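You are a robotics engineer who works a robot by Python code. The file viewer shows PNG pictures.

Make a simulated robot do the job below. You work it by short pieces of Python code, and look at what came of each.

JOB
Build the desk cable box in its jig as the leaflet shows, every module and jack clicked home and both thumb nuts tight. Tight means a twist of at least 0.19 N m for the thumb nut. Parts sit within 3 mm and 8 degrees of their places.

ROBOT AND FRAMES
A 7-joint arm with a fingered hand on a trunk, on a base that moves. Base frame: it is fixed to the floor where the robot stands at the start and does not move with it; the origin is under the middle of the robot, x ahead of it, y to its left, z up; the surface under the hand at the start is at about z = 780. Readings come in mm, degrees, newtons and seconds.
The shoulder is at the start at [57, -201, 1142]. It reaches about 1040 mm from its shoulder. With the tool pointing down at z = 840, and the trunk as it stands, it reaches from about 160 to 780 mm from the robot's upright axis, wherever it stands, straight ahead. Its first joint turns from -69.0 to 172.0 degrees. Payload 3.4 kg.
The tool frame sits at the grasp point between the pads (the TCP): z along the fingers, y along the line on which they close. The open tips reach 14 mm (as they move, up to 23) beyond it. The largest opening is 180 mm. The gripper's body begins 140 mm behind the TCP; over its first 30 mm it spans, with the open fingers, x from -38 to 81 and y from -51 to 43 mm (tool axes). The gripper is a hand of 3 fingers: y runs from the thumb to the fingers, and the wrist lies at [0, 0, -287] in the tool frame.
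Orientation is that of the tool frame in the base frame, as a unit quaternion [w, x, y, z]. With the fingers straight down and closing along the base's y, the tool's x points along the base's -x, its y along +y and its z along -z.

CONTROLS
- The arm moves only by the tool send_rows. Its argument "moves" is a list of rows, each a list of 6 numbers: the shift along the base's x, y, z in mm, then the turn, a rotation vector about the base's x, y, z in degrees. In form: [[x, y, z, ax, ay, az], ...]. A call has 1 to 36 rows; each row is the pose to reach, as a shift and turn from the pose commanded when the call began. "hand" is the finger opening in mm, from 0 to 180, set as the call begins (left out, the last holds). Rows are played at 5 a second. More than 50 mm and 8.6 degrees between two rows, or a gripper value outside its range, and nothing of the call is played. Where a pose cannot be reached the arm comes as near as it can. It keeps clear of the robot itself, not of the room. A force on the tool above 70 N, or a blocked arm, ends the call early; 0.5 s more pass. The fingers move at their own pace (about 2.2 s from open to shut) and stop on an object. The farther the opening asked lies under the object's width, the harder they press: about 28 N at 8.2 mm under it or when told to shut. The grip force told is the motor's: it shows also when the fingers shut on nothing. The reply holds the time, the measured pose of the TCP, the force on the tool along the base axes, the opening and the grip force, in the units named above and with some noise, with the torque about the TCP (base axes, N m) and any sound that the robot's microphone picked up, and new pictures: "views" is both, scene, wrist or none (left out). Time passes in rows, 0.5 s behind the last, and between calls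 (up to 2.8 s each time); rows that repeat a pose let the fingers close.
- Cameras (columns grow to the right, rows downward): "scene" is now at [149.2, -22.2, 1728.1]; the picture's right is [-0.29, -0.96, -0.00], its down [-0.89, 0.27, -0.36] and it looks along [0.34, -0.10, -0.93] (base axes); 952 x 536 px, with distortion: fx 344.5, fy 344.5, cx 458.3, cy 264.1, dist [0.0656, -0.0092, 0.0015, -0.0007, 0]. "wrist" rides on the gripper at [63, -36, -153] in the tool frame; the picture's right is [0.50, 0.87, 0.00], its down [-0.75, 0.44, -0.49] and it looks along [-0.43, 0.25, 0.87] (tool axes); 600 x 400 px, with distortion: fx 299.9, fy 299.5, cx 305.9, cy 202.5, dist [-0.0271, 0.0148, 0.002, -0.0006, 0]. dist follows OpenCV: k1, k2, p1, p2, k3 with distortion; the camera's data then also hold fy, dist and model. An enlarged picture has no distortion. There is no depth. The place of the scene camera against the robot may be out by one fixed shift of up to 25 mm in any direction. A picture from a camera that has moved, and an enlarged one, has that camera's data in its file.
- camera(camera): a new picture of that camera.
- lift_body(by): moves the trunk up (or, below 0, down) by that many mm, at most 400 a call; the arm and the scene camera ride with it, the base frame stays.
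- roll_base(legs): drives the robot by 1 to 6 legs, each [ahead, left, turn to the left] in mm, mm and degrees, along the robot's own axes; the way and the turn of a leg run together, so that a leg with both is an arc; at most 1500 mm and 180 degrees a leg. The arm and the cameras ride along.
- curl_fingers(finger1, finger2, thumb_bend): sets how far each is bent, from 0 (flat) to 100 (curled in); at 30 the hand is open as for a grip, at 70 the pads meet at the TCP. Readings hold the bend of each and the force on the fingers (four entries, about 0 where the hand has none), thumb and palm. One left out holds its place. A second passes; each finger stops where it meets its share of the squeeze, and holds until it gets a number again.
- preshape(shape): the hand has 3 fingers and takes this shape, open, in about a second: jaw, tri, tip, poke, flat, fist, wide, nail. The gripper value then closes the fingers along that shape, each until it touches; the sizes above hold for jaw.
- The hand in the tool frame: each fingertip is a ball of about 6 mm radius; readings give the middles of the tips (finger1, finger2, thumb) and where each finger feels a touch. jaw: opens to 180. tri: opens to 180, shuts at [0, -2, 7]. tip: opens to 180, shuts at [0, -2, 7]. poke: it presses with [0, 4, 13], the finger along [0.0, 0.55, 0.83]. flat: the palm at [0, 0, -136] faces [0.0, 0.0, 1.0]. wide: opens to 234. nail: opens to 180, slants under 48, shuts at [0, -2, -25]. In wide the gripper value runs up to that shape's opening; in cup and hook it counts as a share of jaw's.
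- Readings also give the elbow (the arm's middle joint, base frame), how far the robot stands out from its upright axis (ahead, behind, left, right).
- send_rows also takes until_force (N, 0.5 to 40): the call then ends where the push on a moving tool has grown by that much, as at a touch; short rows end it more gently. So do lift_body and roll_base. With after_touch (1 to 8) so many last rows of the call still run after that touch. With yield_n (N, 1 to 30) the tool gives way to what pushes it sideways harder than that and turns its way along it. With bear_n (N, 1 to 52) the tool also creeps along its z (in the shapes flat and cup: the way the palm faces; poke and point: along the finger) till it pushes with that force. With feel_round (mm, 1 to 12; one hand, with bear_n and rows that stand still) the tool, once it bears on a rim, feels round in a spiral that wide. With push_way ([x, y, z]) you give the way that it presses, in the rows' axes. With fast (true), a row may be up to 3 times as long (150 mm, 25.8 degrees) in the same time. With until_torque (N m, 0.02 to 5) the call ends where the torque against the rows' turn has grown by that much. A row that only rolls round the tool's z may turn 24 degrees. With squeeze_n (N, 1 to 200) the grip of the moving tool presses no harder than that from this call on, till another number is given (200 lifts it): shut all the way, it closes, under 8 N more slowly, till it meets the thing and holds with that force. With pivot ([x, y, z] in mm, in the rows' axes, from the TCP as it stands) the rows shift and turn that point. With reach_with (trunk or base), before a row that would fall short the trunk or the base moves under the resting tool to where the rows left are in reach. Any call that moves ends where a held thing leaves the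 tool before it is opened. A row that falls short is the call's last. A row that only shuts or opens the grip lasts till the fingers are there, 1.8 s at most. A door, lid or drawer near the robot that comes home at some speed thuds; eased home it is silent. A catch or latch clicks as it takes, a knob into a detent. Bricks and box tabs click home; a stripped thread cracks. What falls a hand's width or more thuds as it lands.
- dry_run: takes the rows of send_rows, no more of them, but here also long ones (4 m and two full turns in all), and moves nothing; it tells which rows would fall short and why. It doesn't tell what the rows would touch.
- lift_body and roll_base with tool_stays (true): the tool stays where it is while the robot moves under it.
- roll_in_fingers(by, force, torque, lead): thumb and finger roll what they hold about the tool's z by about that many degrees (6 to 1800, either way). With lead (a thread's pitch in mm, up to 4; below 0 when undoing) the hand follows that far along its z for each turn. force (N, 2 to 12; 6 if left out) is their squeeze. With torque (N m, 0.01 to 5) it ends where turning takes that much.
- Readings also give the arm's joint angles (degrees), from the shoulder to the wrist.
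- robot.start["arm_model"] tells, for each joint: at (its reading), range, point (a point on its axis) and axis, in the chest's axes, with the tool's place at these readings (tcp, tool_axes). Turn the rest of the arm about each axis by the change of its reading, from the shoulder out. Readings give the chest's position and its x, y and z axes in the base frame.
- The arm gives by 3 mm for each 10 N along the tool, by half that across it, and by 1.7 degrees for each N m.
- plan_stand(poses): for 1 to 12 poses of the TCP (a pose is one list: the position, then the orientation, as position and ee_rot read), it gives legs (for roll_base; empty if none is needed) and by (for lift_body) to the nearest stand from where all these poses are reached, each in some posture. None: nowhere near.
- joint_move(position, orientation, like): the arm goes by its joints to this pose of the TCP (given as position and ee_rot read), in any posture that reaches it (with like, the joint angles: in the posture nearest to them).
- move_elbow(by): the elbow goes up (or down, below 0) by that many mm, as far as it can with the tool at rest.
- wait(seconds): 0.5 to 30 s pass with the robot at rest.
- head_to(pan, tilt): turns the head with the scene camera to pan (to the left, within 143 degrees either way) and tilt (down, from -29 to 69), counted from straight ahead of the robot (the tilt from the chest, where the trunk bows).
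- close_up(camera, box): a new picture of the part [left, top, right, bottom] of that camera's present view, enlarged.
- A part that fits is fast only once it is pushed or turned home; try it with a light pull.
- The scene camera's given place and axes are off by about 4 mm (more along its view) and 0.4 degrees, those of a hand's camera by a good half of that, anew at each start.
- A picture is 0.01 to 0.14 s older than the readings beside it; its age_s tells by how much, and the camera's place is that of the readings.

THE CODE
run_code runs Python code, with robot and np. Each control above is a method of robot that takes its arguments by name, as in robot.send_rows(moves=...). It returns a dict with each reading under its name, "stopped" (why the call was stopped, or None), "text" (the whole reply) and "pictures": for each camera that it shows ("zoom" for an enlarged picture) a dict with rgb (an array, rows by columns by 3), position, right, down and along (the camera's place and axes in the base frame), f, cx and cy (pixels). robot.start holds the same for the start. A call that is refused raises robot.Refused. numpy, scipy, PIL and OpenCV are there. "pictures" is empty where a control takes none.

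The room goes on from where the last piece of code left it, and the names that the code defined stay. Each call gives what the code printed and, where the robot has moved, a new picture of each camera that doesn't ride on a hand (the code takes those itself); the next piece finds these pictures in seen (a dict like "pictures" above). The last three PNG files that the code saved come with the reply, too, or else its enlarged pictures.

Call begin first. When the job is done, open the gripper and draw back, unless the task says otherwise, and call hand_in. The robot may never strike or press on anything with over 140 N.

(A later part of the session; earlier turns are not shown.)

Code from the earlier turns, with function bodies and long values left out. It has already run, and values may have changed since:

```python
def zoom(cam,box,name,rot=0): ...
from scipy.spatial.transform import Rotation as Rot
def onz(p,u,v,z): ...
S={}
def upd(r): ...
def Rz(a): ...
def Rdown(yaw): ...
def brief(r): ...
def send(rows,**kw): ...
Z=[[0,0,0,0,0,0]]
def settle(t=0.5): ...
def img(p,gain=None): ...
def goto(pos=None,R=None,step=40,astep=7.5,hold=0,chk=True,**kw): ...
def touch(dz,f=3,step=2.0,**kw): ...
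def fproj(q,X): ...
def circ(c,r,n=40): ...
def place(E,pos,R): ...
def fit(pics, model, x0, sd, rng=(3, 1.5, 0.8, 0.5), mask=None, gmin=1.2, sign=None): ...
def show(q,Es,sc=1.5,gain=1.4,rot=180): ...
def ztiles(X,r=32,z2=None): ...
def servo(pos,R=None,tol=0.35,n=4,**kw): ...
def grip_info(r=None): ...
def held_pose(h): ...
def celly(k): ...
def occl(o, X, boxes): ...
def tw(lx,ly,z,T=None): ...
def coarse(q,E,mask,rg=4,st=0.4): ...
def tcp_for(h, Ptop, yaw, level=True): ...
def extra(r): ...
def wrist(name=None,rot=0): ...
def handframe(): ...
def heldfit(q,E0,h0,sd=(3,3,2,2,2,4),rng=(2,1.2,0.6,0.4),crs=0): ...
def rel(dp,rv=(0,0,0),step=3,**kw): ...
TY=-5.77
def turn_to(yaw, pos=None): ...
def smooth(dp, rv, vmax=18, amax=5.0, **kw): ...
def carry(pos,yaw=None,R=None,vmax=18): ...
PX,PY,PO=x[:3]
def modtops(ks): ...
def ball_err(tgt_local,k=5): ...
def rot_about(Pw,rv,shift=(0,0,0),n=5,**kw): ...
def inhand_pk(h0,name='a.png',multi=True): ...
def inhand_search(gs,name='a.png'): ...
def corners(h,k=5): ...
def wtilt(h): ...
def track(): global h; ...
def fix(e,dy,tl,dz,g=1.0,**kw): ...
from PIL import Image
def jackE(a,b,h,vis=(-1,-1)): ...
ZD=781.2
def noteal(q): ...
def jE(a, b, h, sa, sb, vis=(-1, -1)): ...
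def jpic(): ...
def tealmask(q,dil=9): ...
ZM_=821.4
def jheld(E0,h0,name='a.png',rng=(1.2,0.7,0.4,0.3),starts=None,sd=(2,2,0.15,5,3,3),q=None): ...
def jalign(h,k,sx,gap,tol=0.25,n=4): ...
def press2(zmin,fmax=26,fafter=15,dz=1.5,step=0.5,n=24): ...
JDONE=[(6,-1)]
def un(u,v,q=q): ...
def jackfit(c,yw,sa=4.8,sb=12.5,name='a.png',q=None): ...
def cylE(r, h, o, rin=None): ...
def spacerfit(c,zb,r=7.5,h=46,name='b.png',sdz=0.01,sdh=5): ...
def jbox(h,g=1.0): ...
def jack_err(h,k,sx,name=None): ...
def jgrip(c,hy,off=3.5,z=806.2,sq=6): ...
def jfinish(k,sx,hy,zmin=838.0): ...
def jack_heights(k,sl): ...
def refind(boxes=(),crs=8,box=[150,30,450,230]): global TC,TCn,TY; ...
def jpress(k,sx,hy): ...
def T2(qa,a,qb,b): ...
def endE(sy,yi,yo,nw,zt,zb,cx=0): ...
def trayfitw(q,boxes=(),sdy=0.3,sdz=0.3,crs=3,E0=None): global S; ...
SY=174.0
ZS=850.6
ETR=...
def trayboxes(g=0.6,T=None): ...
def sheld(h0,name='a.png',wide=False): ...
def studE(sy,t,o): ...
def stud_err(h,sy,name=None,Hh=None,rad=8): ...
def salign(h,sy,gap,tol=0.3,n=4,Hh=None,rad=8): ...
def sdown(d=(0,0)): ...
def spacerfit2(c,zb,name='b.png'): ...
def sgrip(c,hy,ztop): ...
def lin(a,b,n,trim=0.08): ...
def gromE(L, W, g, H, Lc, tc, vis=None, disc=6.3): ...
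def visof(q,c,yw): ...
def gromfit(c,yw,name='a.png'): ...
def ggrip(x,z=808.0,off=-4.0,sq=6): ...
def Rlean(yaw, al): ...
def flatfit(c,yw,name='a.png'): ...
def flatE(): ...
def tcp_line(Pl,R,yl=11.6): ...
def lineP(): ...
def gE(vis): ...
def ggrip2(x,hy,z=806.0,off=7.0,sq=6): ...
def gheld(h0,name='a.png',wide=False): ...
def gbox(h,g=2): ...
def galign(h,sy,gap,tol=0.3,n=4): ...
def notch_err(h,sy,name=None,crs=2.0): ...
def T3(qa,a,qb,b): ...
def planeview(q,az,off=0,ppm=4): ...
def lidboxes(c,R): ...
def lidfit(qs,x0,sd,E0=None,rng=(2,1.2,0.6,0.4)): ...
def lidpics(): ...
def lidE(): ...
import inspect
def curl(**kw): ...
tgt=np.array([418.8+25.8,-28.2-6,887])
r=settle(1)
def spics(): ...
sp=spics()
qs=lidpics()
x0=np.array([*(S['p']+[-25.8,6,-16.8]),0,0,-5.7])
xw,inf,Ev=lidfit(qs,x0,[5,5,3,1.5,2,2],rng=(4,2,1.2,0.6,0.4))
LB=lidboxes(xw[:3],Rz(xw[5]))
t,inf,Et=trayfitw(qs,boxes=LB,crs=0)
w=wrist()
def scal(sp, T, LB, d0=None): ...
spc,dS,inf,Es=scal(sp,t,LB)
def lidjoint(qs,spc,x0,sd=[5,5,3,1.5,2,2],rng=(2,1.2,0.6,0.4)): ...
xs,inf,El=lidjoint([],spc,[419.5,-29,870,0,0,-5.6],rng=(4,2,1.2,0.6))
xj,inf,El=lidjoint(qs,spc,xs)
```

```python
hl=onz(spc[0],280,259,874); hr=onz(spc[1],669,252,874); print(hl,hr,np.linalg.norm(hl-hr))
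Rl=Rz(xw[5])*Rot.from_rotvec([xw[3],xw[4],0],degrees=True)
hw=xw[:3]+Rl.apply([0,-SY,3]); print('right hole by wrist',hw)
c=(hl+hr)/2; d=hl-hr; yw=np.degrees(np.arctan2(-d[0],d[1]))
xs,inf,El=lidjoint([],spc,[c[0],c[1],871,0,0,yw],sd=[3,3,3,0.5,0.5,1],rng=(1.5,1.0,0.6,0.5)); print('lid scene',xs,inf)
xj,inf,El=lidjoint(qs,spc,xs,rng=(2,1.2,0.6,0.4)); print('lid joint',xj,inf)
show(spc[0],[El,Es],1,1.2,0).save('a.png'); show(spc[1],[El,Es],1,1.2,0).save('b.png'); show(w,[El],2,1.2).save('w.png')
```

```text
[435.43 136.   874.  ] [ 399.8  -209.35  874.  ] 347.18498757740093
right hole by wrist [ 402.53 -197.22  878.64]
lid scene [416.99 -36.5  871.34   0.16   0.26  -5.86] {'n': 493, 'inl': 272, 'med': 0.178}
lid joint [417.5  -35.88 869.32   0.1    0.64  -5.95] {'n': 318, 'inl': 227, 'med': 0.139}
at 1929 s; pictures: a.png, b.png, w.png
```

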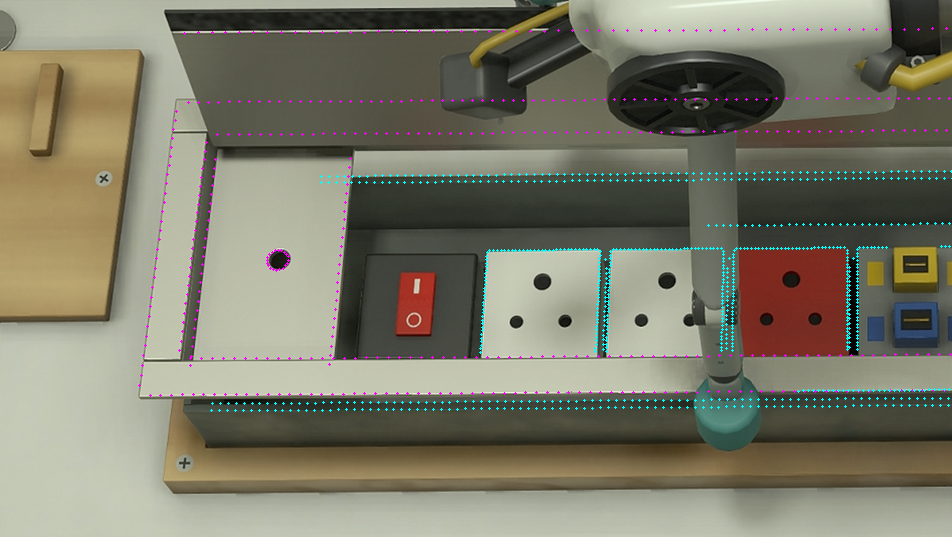

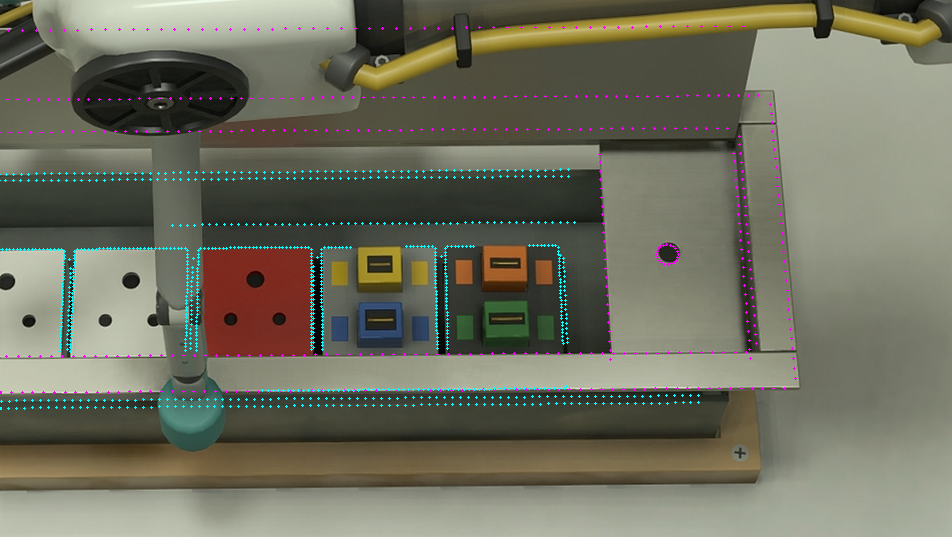

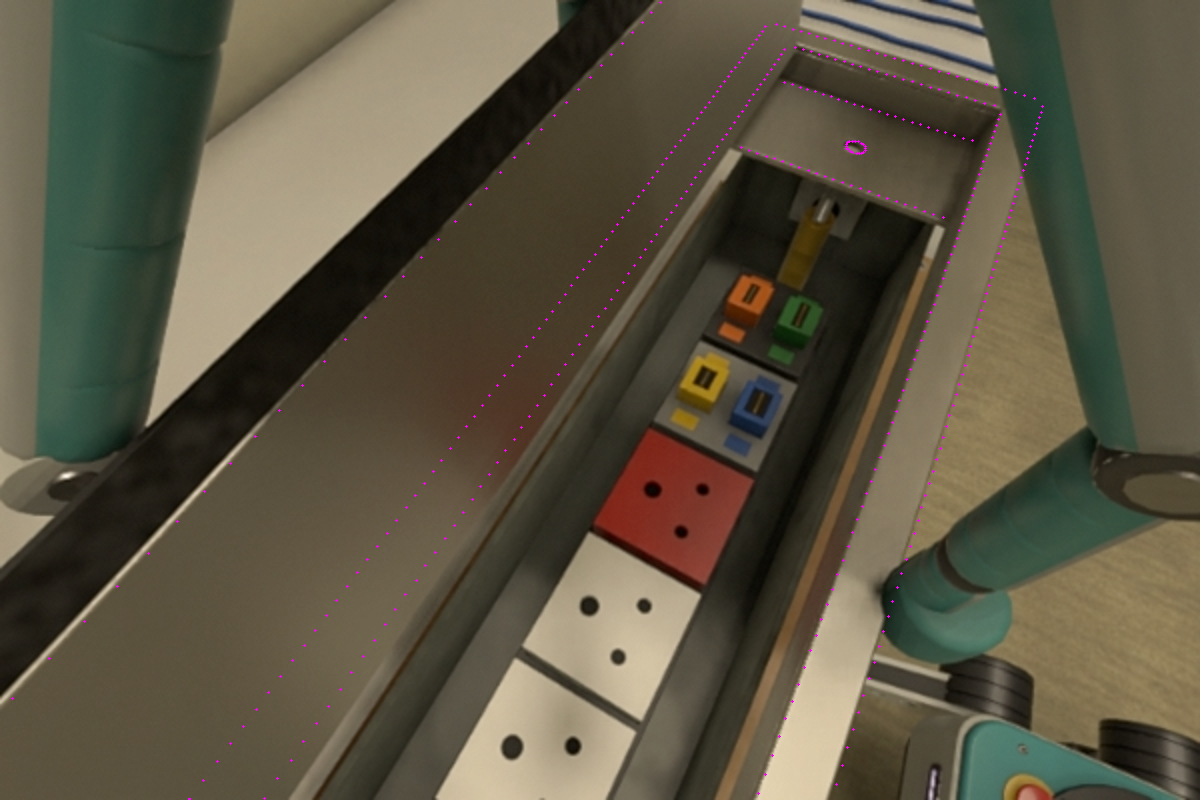

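```python
LOFF=np.array([417.5,-36.2,870.0])-S['p']
r=rel([1.8,7.7,-15],[0,0,0.08],step=3); print(brief(r))
def lidmeas(save=True):
    global qs,spc,dS,t,xj
    qs=lidpics(); sp=spics()
    for q in sp:
        for k in('position','right','down','along'): q[k]=np.array(q[k],float)
    x0=np.array([*(S['bp']+LOFF),0,0.4,-5.9]); LB=lidboxes(x0[:3],Rz(x0[5]))
    t,inf,Et=trayfitw(qs,boxes=LB,crs=0); print('tray',t,inf)
    spc,dS,inf,Es=scal(sp,t,LB,dS); print('scene cal',dS,inf)
    xj,inf,El=lidjoint(qs,spc,x0,sd=[2,2,1,0.3,0.5,0.5],rng=(2,1.2,0.6,0.4)); print('lid',xj,inf,'TCP',S['p'],S['bp'])
    Rl=Rz(xj[5])*Rot.from_rotvec([xj[3],xj[4],0],degrees=True); out=[]
    for q,sy in ((spc[0],1),(spc[1],-1)):
        h0=xj[:3]+Rl.apply([0,sy*SY,3])
        h,inf=fit(q,lambda h:circ((h[0],h[1],h0[2]),h[2],40),[h0[0],h0[1],4.0],[2,2,0.3],(1.2,0.8),gmin=1.5)
        st=tw(0,sy*SY,ZS,t[:3]); print(' side',sy,'hole',h,inf,'model',h0,'stud-hole',st[:2]-h[:2]); out.append(st[:2]-h[:2])
    if save:
        ims=[]
        for q,sy in ((spc[0],1),(spc[1],-1)):
            uv=fproj(q,tw(0,sy*SY,ZS,t[:3])); ims.append(img(q,1.2).crop([uv[0]-50,uv[1]-50,uv[0]+50,uv[1]+50]).resize((400,400),Image.BICUBIC))
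        qz=ztiles(tw(0,-SY,ZS,t[:3]),20); ims.append(img(qz,1.5).rotate(180))
        o=Image.new('RGB',(1400,400)); [o.paste(im,(400*i,0)) for i,im in enumerate(ims)]; o.save('a.png')
    return out
e=lidmeas()
```

```text
t=1931.2 pos=[445.6 -28.4 872. ] F=[0.3, -0.2, -4.9] T=[0.02, -0.02, 0.0] w=123.7 g=17.4 stop=None
tray [418.86 -29.82  -5.83  -1.34] {'n': 1441, 'inl': 1223, 'med': 0.101}
scene cal [-6.23 17.63 -3.25 -0.02] {'n': 774, 'inl': 562, 'med': 0.077}
lid [418.9  -29.72 853.54   0.43  -0.32  -5.79] {'n': 593, 'inl': 313, 'med': 0.223} TCP [445.8 -29.2 870. ] [445.9  -28.85 870.25]
 side 1 hole [436.5  143.27   3.84] {'n': 40, 'inl': 40, 'med': 0.053} model [436.44 143.36 857.85] stud-hole [0.04 0.02]
 side -1 hole [ 401.56 -202.68    3.94] {'n': 40, 'inl': 40, 'med': 0.04} model [ 401.32 -202.85  855.23] stud-hole [-0.38 -0.23]
at 1932 s; pictures: scene, a.png
```

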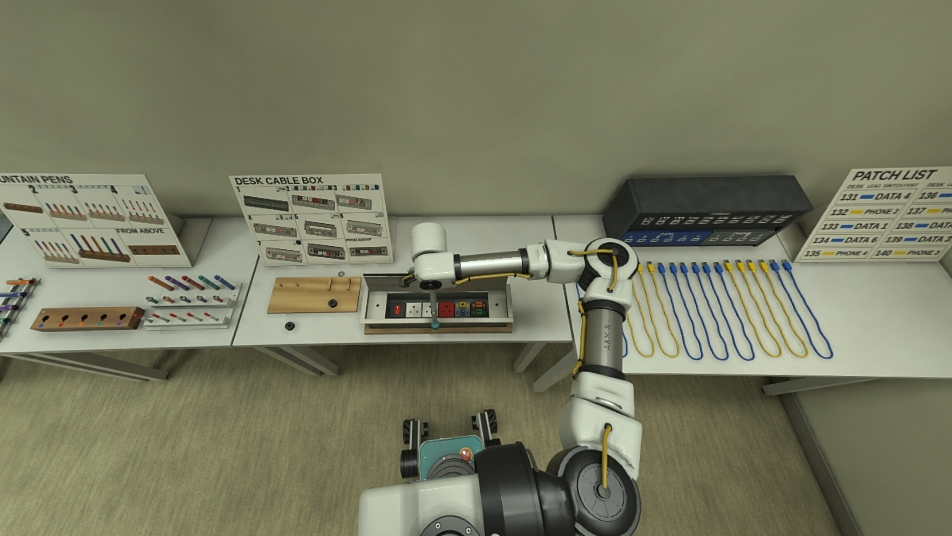

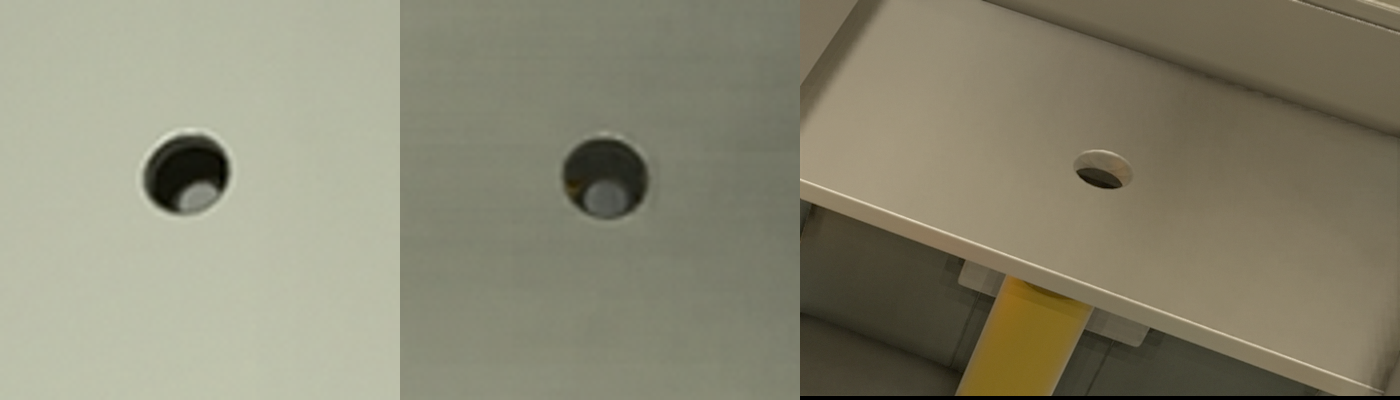

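```python
r=rel([0,0,-9],step=1.0,until_force=3); print(brief(r)); print(grip_info(r))
r=settle(0.6); print(brief(r), r['mean force'])
if not r['stopped'] and r['mean force'][2]<-3:
    r=rel([0,0,-11],step=0.8,until_force=4); print(brief(r)); print(grip_info(r))
    r=settle(0.6); print(brief(r), r['mean force'])
q1=zoom('scene',[350,250,530,350],'a.png'); q2=wrist('w.png',180)
```

```text
t=1934.1 pos=[447.  -26.7 861.8] F=[1.0, -0.8, -5.1] T=[-0.01, 0.01, 0.02] w=123.7 g=16.9 stop=None
w=123.7 g=16.9 ff=[8.6, 8.6, 0.0, 0.0] tips=[[60.3, 35.7, 6.6], [-60.0, 36.3, 6.0], [0.6, -88.1, 4.9]] touch=[[62.1, 33.1, 1.5], [-60.8, 33.0, 0.8], [-0.1, -84.6, 0.5]] F=[1.0, -0.8, -5.1]
t=1934.7 pos=[447.  -26.6 861.7] F=[0.9, -0.5, -3.9] T=[0.01, -0.01, 0.0] w=123.7 g=17.6 stop=None [0.68, -0.15, -4.11]
  ! stopped in row 13: the force on the tool changed by as much as was asked; the commanded pose now lies on the row's line, as far along as the tool got
t=1937.7 pos=[445.7 -27.8 856. ] F=[0.6, -0.7, -1.3] T=[0.0, 0.06, 0.04] w=123.6 g=17.1 stop=stopped in row 13: the force on the tool changed by as much as was asked; the commanded pose now lies on the row's line, as far along as the tool got
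w=123.6 g=17.1 ff=[8.8, 8.3, 0.0, 0.0] tips=[[59.7, 34.9, 7.5], [-60.0, 36.3, 6.0], [0.6, -88.1, 4.9]] touch=[[62.0, 33.5, 1.0], [-61.0, 33.4, 0.6], [-0.1, -84.5, -0.2]] F=[0.6, -0.7, -1.3]
t=1938.3 pos=[445.7 -27.8 856.1] F=[-0.2, -0.5, -2.2] T=[0.02, 0.07, 0.0] w=123.6 g=16.9 stop=None [0.33, -0.55, -2.13]
at 1938 s; pictures: scene, a.png, w.png
```

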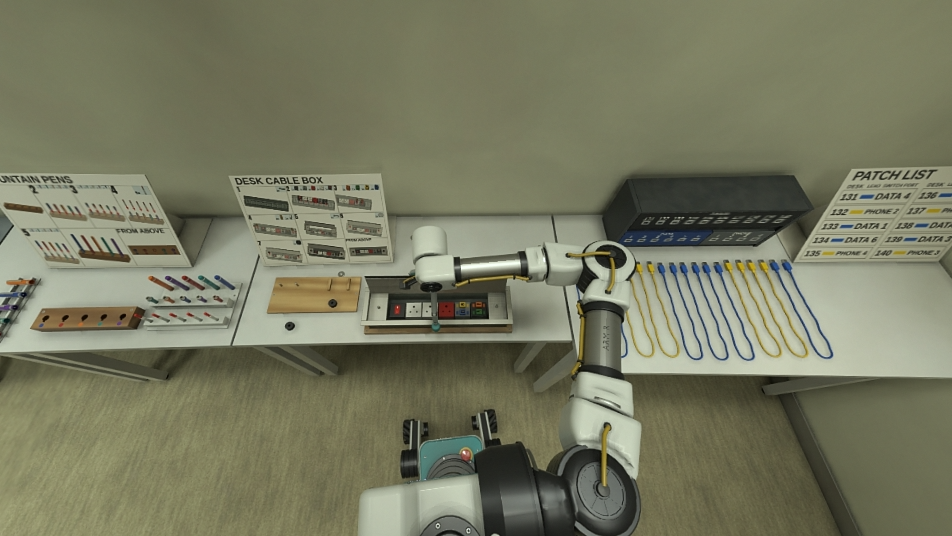

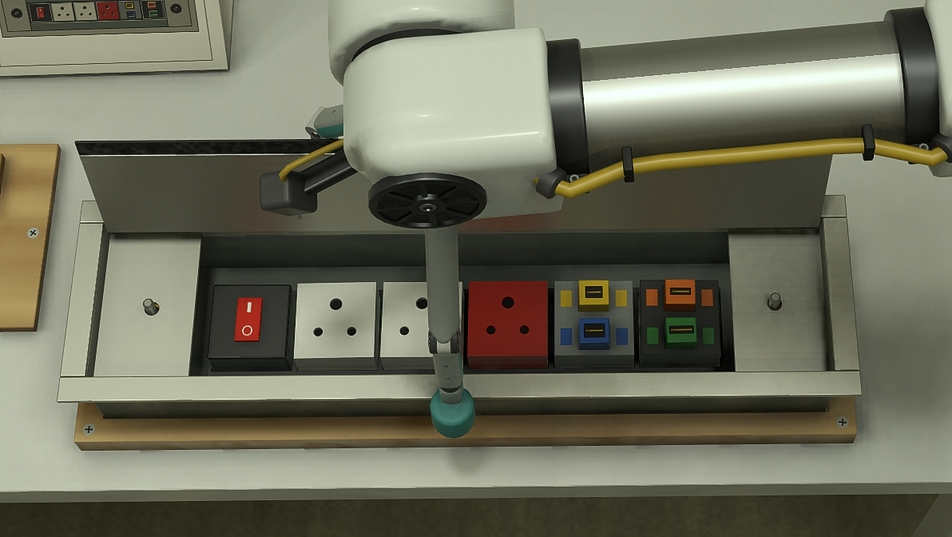

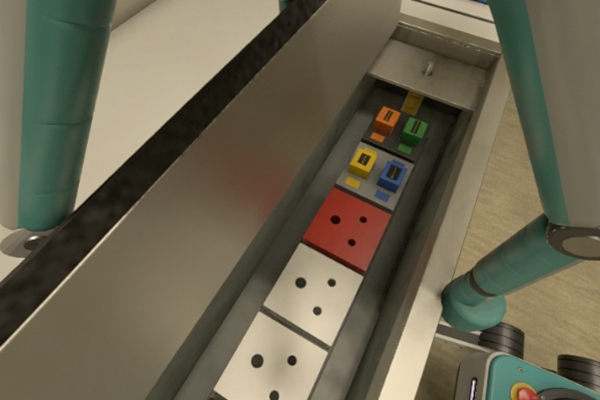

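```python
r=rel([0,0,-1.2],step=0.6); r=settle(0.6); print(brief(r), r['mean force'])
curl(thumb_bend=33)
curl(finger1=33,finger2=33,thumb_bend=29)
r=rel([0,0,30],step=5,until_force=5); print(brief(r))
if not r['stopped']:
    r=rel([0,0,120],step=15); print(brief(r))
q1=zoom('scene',[350,250,530,350],'a.png'); q2=wrist('w.png',180)
```

```text
t=1939.4 pos=[446.  -28.6 856. ] F=[-1.4, -0.4, -0.8] T=[0.03, 0.06, 0.0] w=123.6 g=17.1 stop=None [-0.58, -0.57, -1.0]
{'thumb_bend': 33} bend [42.0, 42.0, 31.0] ff [0.9, 1.7, 0.1, 0.0, 0.1, 0.0] tips [[60.6, 34.4, 7.4], [-59.7, 34.1, 8.6], [-0.2, -99.9, 4.5]] touch [[62.2, 29.1, 0.1], [-62.2, 30.7, -0.6], None] F [2.3, 0.1, -0.4]
{'finger1': 33, 'finger2': 33, 'thumb_bend': 29} bend [33.0, 34.0, 27.0] ff [0.0, 0.0, 0.1, 0.0, 0.1, 0.0] tips [[76.9, 44.0, 7.7], [-76.8, 44.2, 8.2], [0.0, -99.3, 7.1]] touch None F [-0.7, 0.5, 0.7]
t=1943.0 pos=[446.6 -27.9 883.6] F=[-0.1, -0.2, -0.4] T=[-0.02, 0.04, 0.03] w=147.9 g=0.0 stop=None
t=1945.0 pos=[ 446.7  -28.5 1005.2] F=[0.0, -0.3, 0.2] T=[-0.04, 0.04, 0.03] w=147.9 g=0.1 stop=None
at 1945 s; pictures: scene, a.png, w.png
```

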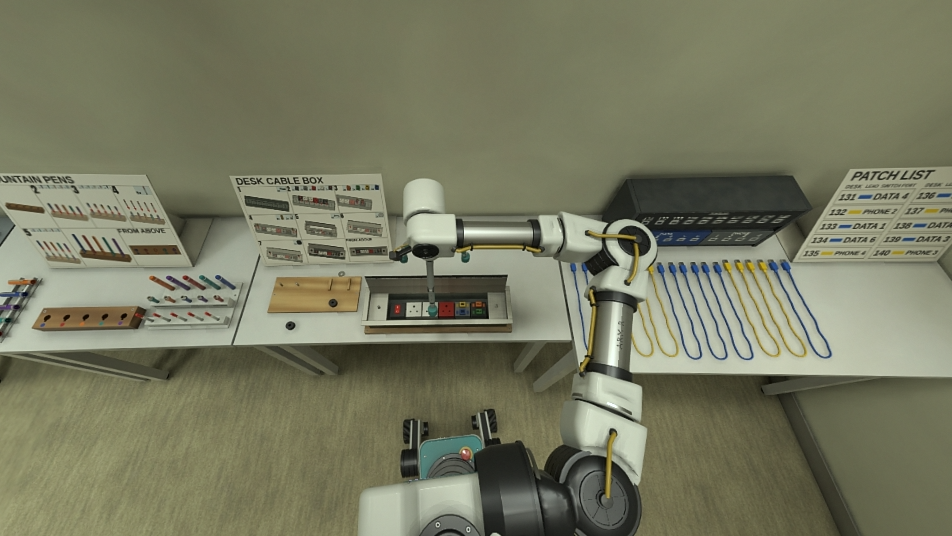

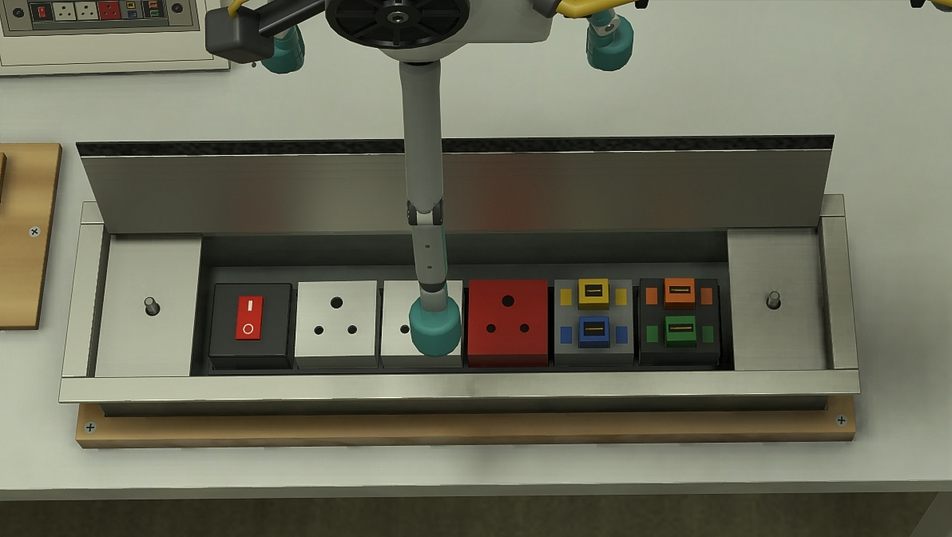

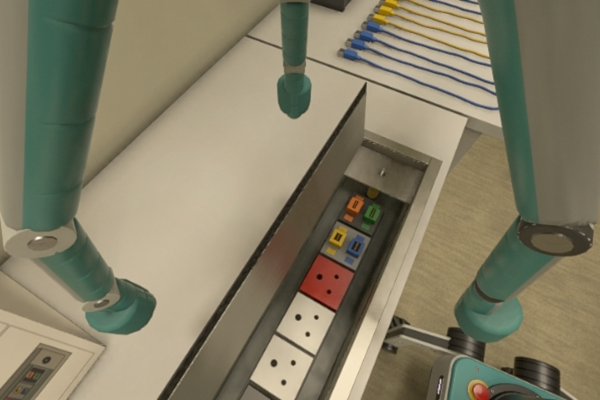

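```python
q=zoom('scene',[240,205,400,275],'a.png')
q=zoom('scene',[255,260,375,340],'b.png')
```

```text
at 1945 s; pictures: a.png, b.png
```

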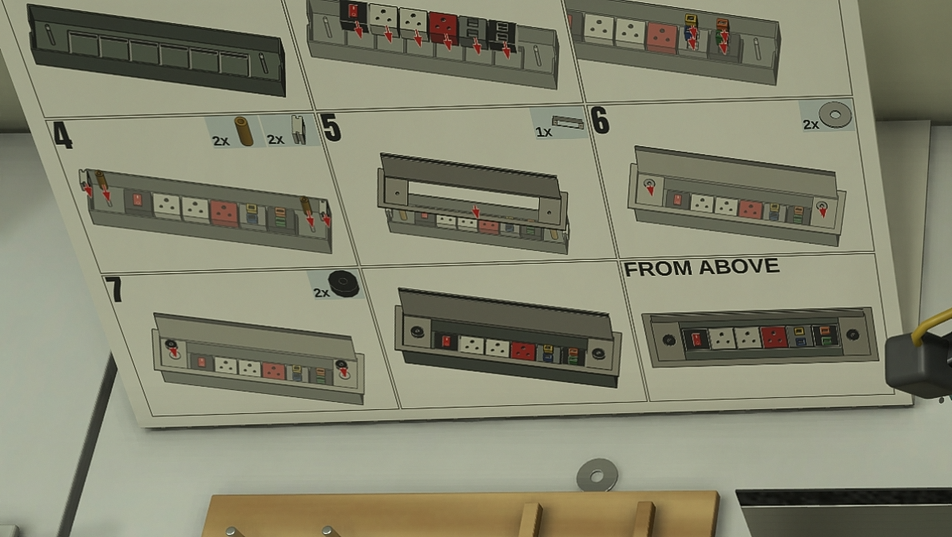

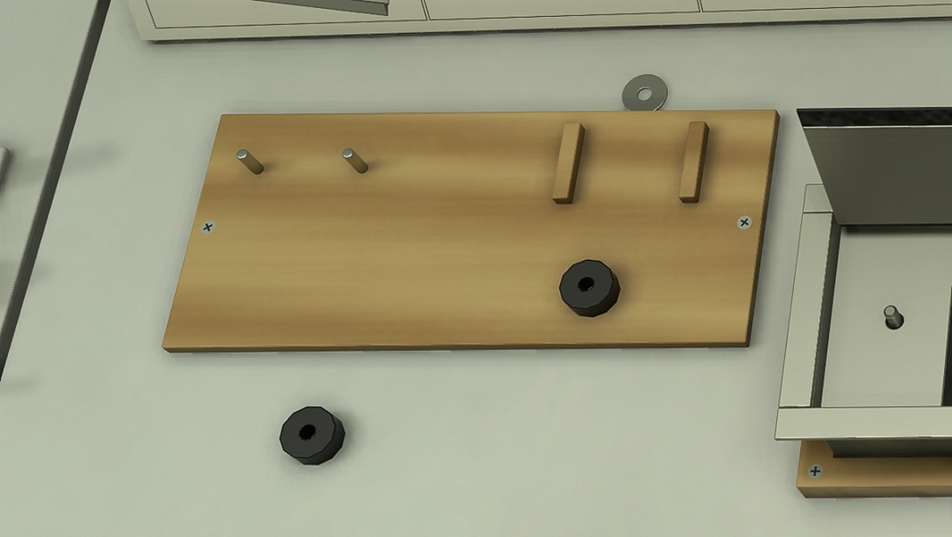

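```python
r=upd(robot.roll_base(legs=[[0,125,0]])); print(brief(r), r['robot x, y, heading']); extra(r)
r=upd(robot.preshape(shape='nail')); print(r['fingertips'],r['bend'])
for h in (48,40,32,22,12):
    r=send(Z*3,hand=h,squeeze_n=8); print(h,r['gripper_width'],r['fingertips'],r['bend'])
r=send(Z*3,hand=24)
q2=wrist('w.png',180)
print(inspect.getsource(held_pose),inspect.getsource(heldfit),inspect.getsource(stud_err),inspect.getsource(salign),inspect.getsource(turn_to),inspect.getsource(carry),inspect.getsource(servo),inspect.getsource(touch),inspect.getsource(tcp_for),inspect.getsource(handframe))
```

```text
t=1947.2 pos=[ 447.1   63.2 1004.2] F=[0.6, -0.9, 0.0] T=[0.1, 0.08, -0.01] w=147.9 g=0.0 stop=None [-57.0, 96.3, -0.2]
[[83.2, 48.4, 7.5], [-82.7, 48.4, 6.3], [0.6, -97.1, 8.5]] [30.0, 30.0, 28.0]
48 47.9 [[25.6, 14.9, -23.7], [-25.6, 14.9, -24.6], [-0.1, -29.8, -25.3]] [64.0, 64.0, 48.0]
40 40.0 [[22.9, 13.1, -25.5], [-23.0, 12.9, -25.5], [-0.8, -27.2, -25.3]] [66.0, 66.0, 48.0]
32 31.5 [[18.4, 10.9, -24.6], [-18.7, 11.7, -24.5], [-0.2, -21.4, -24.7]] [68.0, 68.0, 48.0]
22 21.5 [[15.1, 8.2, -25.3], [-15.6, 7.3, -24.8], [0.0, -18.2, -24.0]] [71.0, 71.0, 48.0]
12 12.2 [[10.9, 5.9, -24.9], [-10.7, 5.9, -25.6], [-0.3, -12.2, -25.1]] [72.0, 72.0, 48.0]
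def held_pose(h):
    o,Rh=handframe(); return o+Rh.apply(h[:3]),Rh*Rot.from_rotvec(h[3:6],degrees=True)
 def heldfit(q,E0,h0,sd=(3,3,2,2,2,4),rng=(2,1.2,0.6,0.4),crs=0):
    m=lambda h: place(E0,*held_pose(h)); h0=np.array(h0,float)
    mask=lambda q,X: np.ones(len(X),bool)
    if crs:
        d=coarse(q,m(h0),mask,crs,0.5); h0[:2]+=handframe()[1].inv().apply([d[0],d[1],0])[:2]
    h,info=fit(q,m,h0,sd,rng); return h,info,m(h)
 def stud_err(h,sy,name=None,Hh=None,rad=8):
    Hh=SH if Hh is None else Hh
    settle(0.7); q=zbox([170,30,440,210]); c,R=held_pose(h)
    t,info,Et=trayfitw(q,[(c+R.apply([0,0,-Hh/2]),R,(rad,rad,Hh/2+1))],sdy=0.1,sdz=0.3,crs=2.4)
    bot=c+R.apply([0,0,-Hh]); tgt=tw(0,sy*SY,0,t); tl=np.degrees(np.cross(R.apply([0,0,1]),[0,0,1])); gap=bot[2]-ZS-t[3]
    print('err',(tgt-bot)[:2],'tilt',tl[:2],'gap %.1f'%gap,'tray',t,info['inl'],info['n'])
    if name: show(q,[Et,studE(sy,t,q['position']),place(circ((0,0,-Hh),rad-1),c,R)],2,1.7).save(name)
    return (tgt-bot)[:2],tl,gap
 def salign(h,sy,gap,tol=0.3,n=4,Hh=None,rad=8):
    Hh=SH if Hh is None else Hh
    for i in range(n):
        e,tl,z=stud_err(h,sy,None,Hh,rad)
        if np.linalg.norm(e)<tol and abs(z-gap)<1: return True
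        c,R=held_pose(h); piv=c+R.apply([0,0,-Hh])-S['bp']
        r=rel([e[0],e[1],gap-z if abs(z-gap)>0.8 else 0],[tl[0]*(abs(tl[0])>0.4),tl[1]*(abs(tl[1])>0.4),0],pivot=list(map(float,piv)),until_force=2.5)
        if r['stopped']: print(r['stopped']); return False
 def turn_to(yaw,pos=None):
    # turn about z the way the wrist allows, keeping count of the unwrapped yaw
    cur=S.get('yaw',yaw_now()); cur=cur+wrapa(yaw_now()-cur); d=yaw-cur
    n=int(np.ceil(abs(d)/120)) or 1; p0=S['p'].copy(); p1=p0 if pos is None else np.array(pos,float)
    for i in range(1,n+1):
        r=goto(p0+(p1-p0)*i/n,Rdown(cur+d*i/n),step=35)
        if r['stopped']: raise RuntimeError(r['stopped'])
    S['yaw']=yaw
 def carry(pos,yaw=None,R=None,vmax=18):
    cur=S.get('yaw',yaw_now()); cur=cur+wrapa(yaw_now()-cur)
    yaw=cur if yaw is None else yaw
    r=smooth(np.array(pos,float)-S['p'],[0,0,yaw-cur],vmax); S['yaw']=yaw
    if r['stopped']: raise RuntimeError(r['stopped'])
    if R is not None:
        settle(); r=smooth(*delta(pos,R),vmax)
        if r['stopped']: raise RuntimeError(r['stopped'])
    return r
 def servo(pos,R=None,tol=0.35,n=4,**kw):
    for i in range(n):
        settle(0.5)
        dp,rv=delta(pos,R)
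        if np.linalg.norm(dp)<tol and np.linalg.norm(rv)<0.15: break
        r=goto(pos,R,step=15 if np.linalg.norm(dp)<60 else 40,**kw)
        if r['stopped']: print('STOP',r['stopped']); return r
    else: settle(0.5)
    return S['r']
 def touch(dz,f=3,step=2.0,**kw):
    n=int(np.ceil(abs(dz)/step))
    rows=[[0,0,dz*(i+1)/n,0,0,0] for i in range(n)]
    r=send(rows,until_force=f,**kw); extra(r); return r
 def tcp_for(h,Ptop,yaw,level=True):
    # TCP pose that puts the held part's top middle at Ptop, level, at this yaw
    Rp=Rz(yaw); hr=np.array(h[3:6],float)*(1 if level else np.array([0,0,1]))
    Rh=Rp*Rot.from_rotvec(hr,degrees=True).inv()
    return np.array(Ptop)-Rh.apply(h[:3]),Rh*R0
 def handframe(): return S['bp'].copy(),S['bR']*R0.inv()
at 1960 s; pictures: scene, w.png
```

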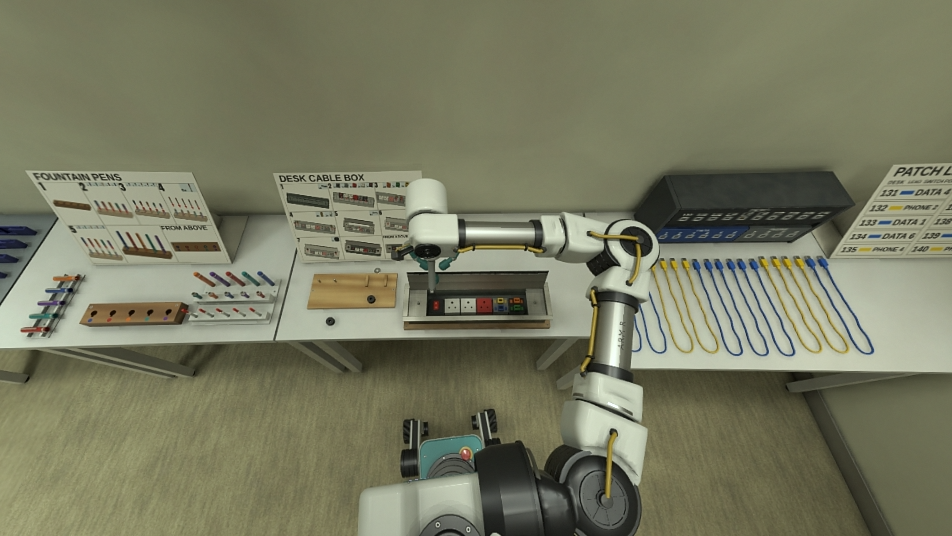

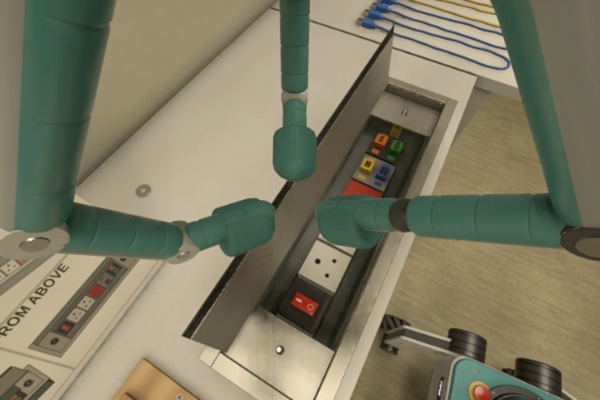

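```python
r=settle(0.6); print(brief(r), r['robot x, y, heading'])
r=goto([560,-40,1010],Rdown(-95.8),step=30); settle(0.8); print(brief(r))
w1=wrist('w.png',180)
q=zoom('scene',[380,160,500,280],'a.png')
```

```text
t=1960.7 pos=[ 446.8   85.3 1004.9] F=[-1.3, 0.0, 0.0] T=[0.0, -0.01, 0.02] w=23.7 g=0.1 stop=None [-60.8, 96.9, -0.3]
t=1962.5 pos=[ 559.2  -40.6 1007.3] F=[0.5, -0.2, -0.4] T=[-0.03, 0.0, 0.02] w=23.7 g=0.0 stop=None
at 1963 s; pictures: scene, w.png, a.png
```

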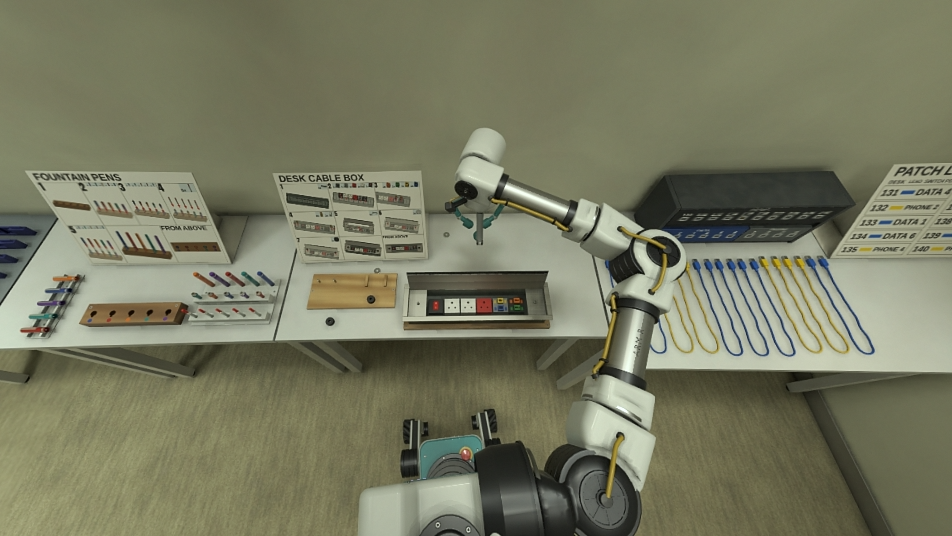

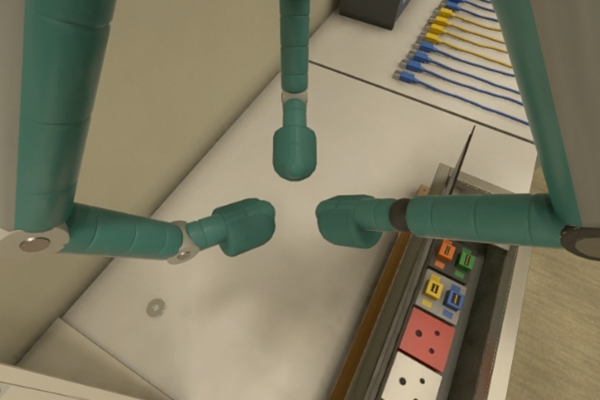

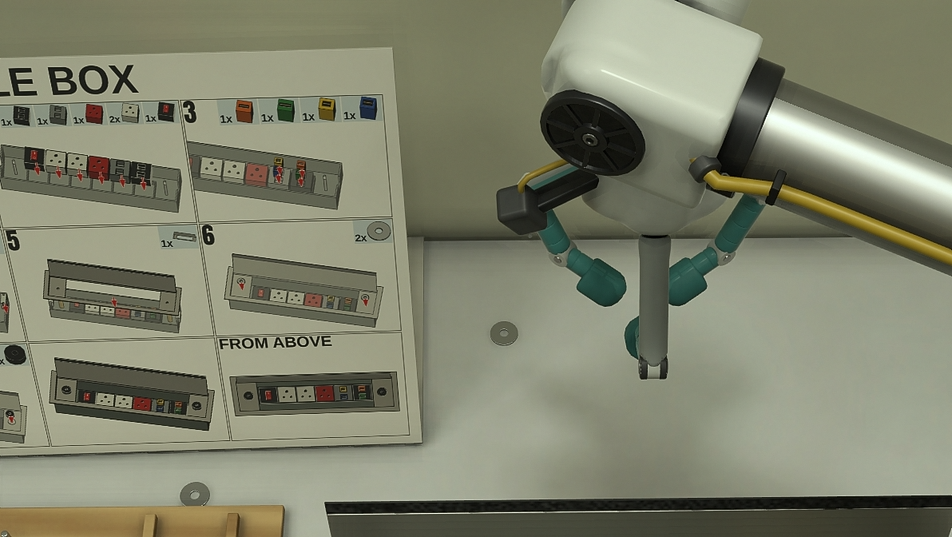

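```python
W1=onz(w1,*un(155,308,w1),ZD+1.5); print(W1)
print('stand corner',onz(w1,*un(62,317,w1),ZD+3), onz(w1,*un(168,392,w1),ZD+3),'wall',onz(w1,*un(150,215,w1),ZD))
turn_to(15,[620,-10,1000]); print(brief(S['r']))
r=goto([W1[0]-35,W1[1]-25,880],Rdown(15),step=20,hand=34); print(brief(r)); settle(0.8)
w2=wrist('w.png',180)
q=zoom('scene',[380,140,520,280],'a.png')
```

```text
[706.    37.01 782.7 ]
stand corner [799.5   90.21 784.2 ] [641.69 101.43 784.2 ] wall [788.29 -62.63 781.2 ]
t=1966.9 pos=[ 622.2  -10.8 1003.1] F=[-0.2, 0.2, -0.1] T=[-0.01, 0.0, -0.02] w=23.7 g=0.2 stop=None
t=1968.7 pos=[670.8  11.2 878.9] F=[-0.1, -0.1, 0.6] T=[-0.02, 0.04, 0.01] w=34.3 g=0.1 stop=None
at 1970 s; pictures: scene, w.png, a.png
```

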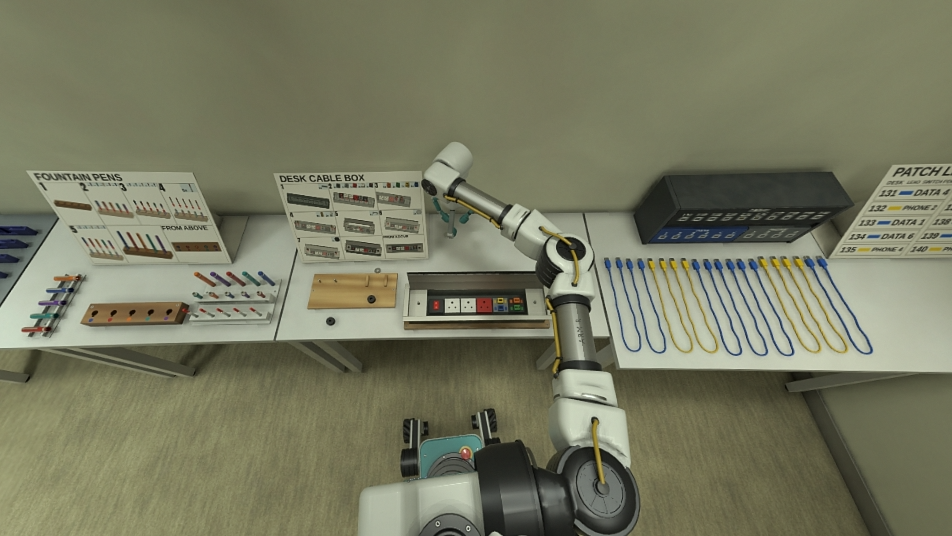

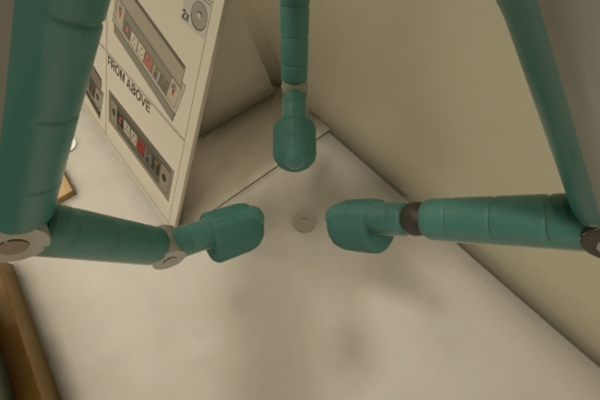

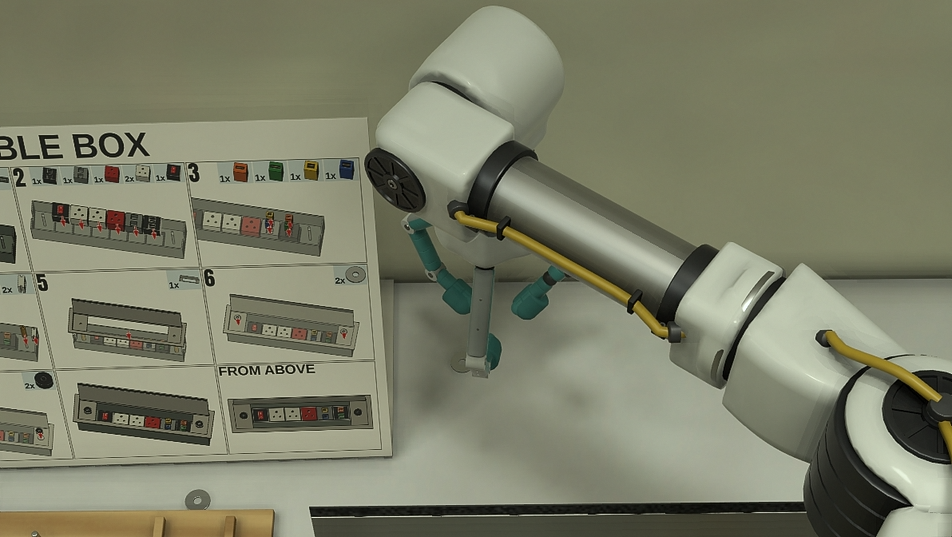

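```python
turn_to(5,[W1[0]-18,W1[1]-14,800]); settle(0.8); print(brief(S['r']))
def washE(x,z=None): 
    z=ZD+1.5 if z is None else z
    return np.concatenate([circ((x[0],x[1],z),x[2],48),circ((x[0],x[1],z),x[3],24)])
qz=ztiles(W1,16)
x,inf=fit(tealmask(qz),washE,[W1[0],W1[1],11.,3.4],[2,2,1,0.6],(2.5,1.2,0.6,0.4),gmin=0.5); print(x,inf)
show(qz,[washE(x)],1.5,1.6).save('a.png'); w2=wrist('w.png',180)
```

```text
t=1971.5 pos=[685.5  25.  801.5] F=[-0.1, 0.5, 0.0] T=[-0.01, -0.01, -0.01] w=34.3 g=0.1 stop=None
[707.33  36.04  10.85   3.41] {'n': 67, 'inl': 67, 'med': 0.008}
at 1972 s; pictures: scene, a.png, w.png
```

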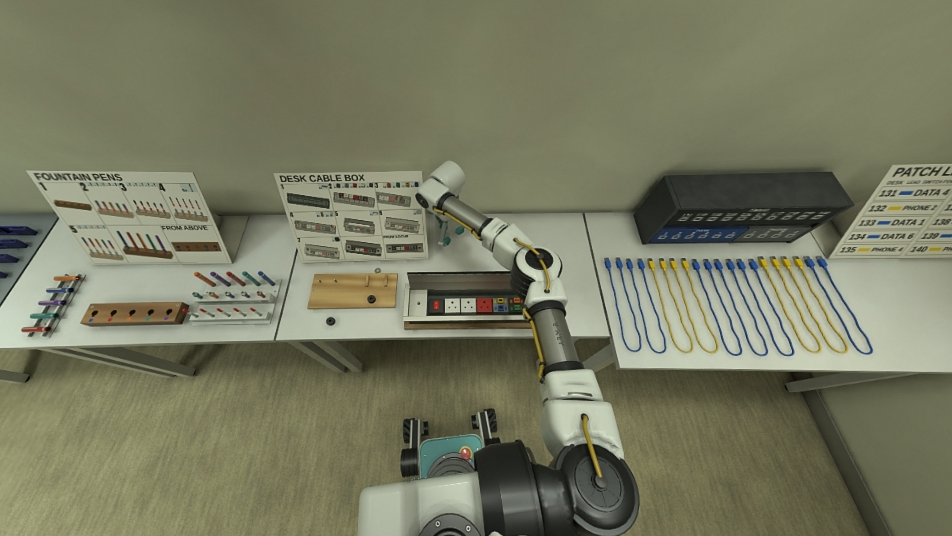

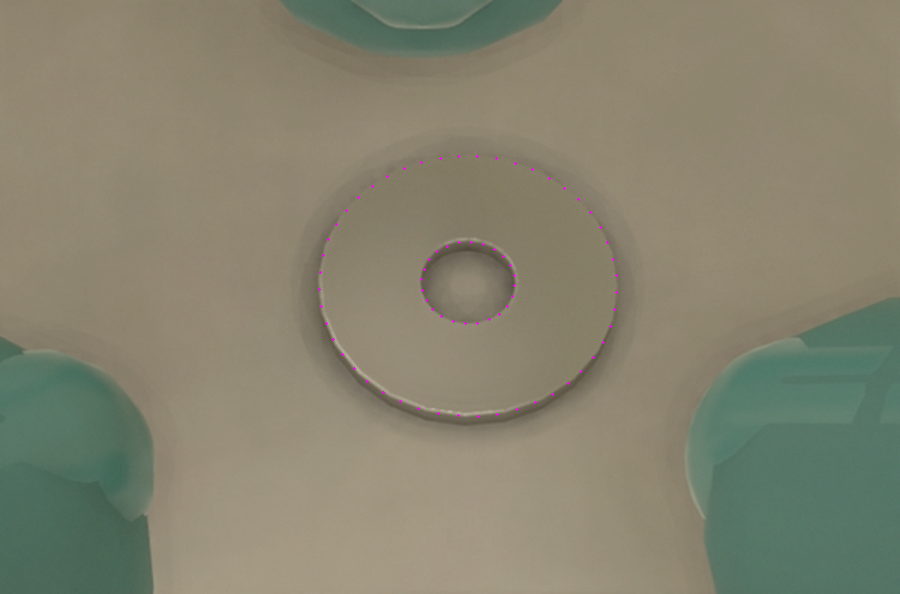

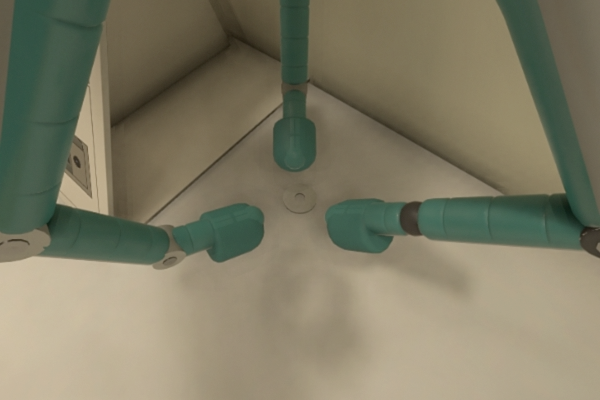

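```python
W1=np.array([x[0],x[1],ZD+1.6])
r=goto([W1[0]-8,W1[1]-6,778],Rdown(5),step=5,hand=32,until_force=4); print(brief(r))
r=servo([W1[0],W1[1],772],Rdown(5),until_force=4); print(brief(r))
qz=ztiles(W1,16)
x,inf=fit(tealmask(qz),washE,[W1[0],W1[1],11.,3.4],[2,2,0.3,0.3],(2,1.2,0.6,0.4),gmin=0.5); print(x,inf,S['bp'])
show(qz,[washE(x)],1.5,1.6).save('a.png'); w2=wrist('w.png',180)
q=zoom('scene',[390,150,510,270],'b.png')
```

```text
t=1973.6 pos=[700.   30.3 777.2] F=[0.1, 0.1, -0.1] T=[0.05, 0.0, -0.03] w=32.0 g=0.0 stop=None
  ! out of reach, approached as far as the arm can: row 1 (row 1: the arm is stretched; short by 5.0 mm and 0.0 degrees)
t=1980.7 pos=[707.3  34.6 773.7] F=[-0.1, -0.5, -0.3] T=[0.0, -0.01, -0.02] w=32.0 g=0.0 stop=None
[708.66  35.92  10.84   3.44] {'n': 72, 'inl': 72, 'med': 0.011} [706.95  34.44 773.84]
at 1981 s; pictures: scene, a.png, w.png, b.png
```

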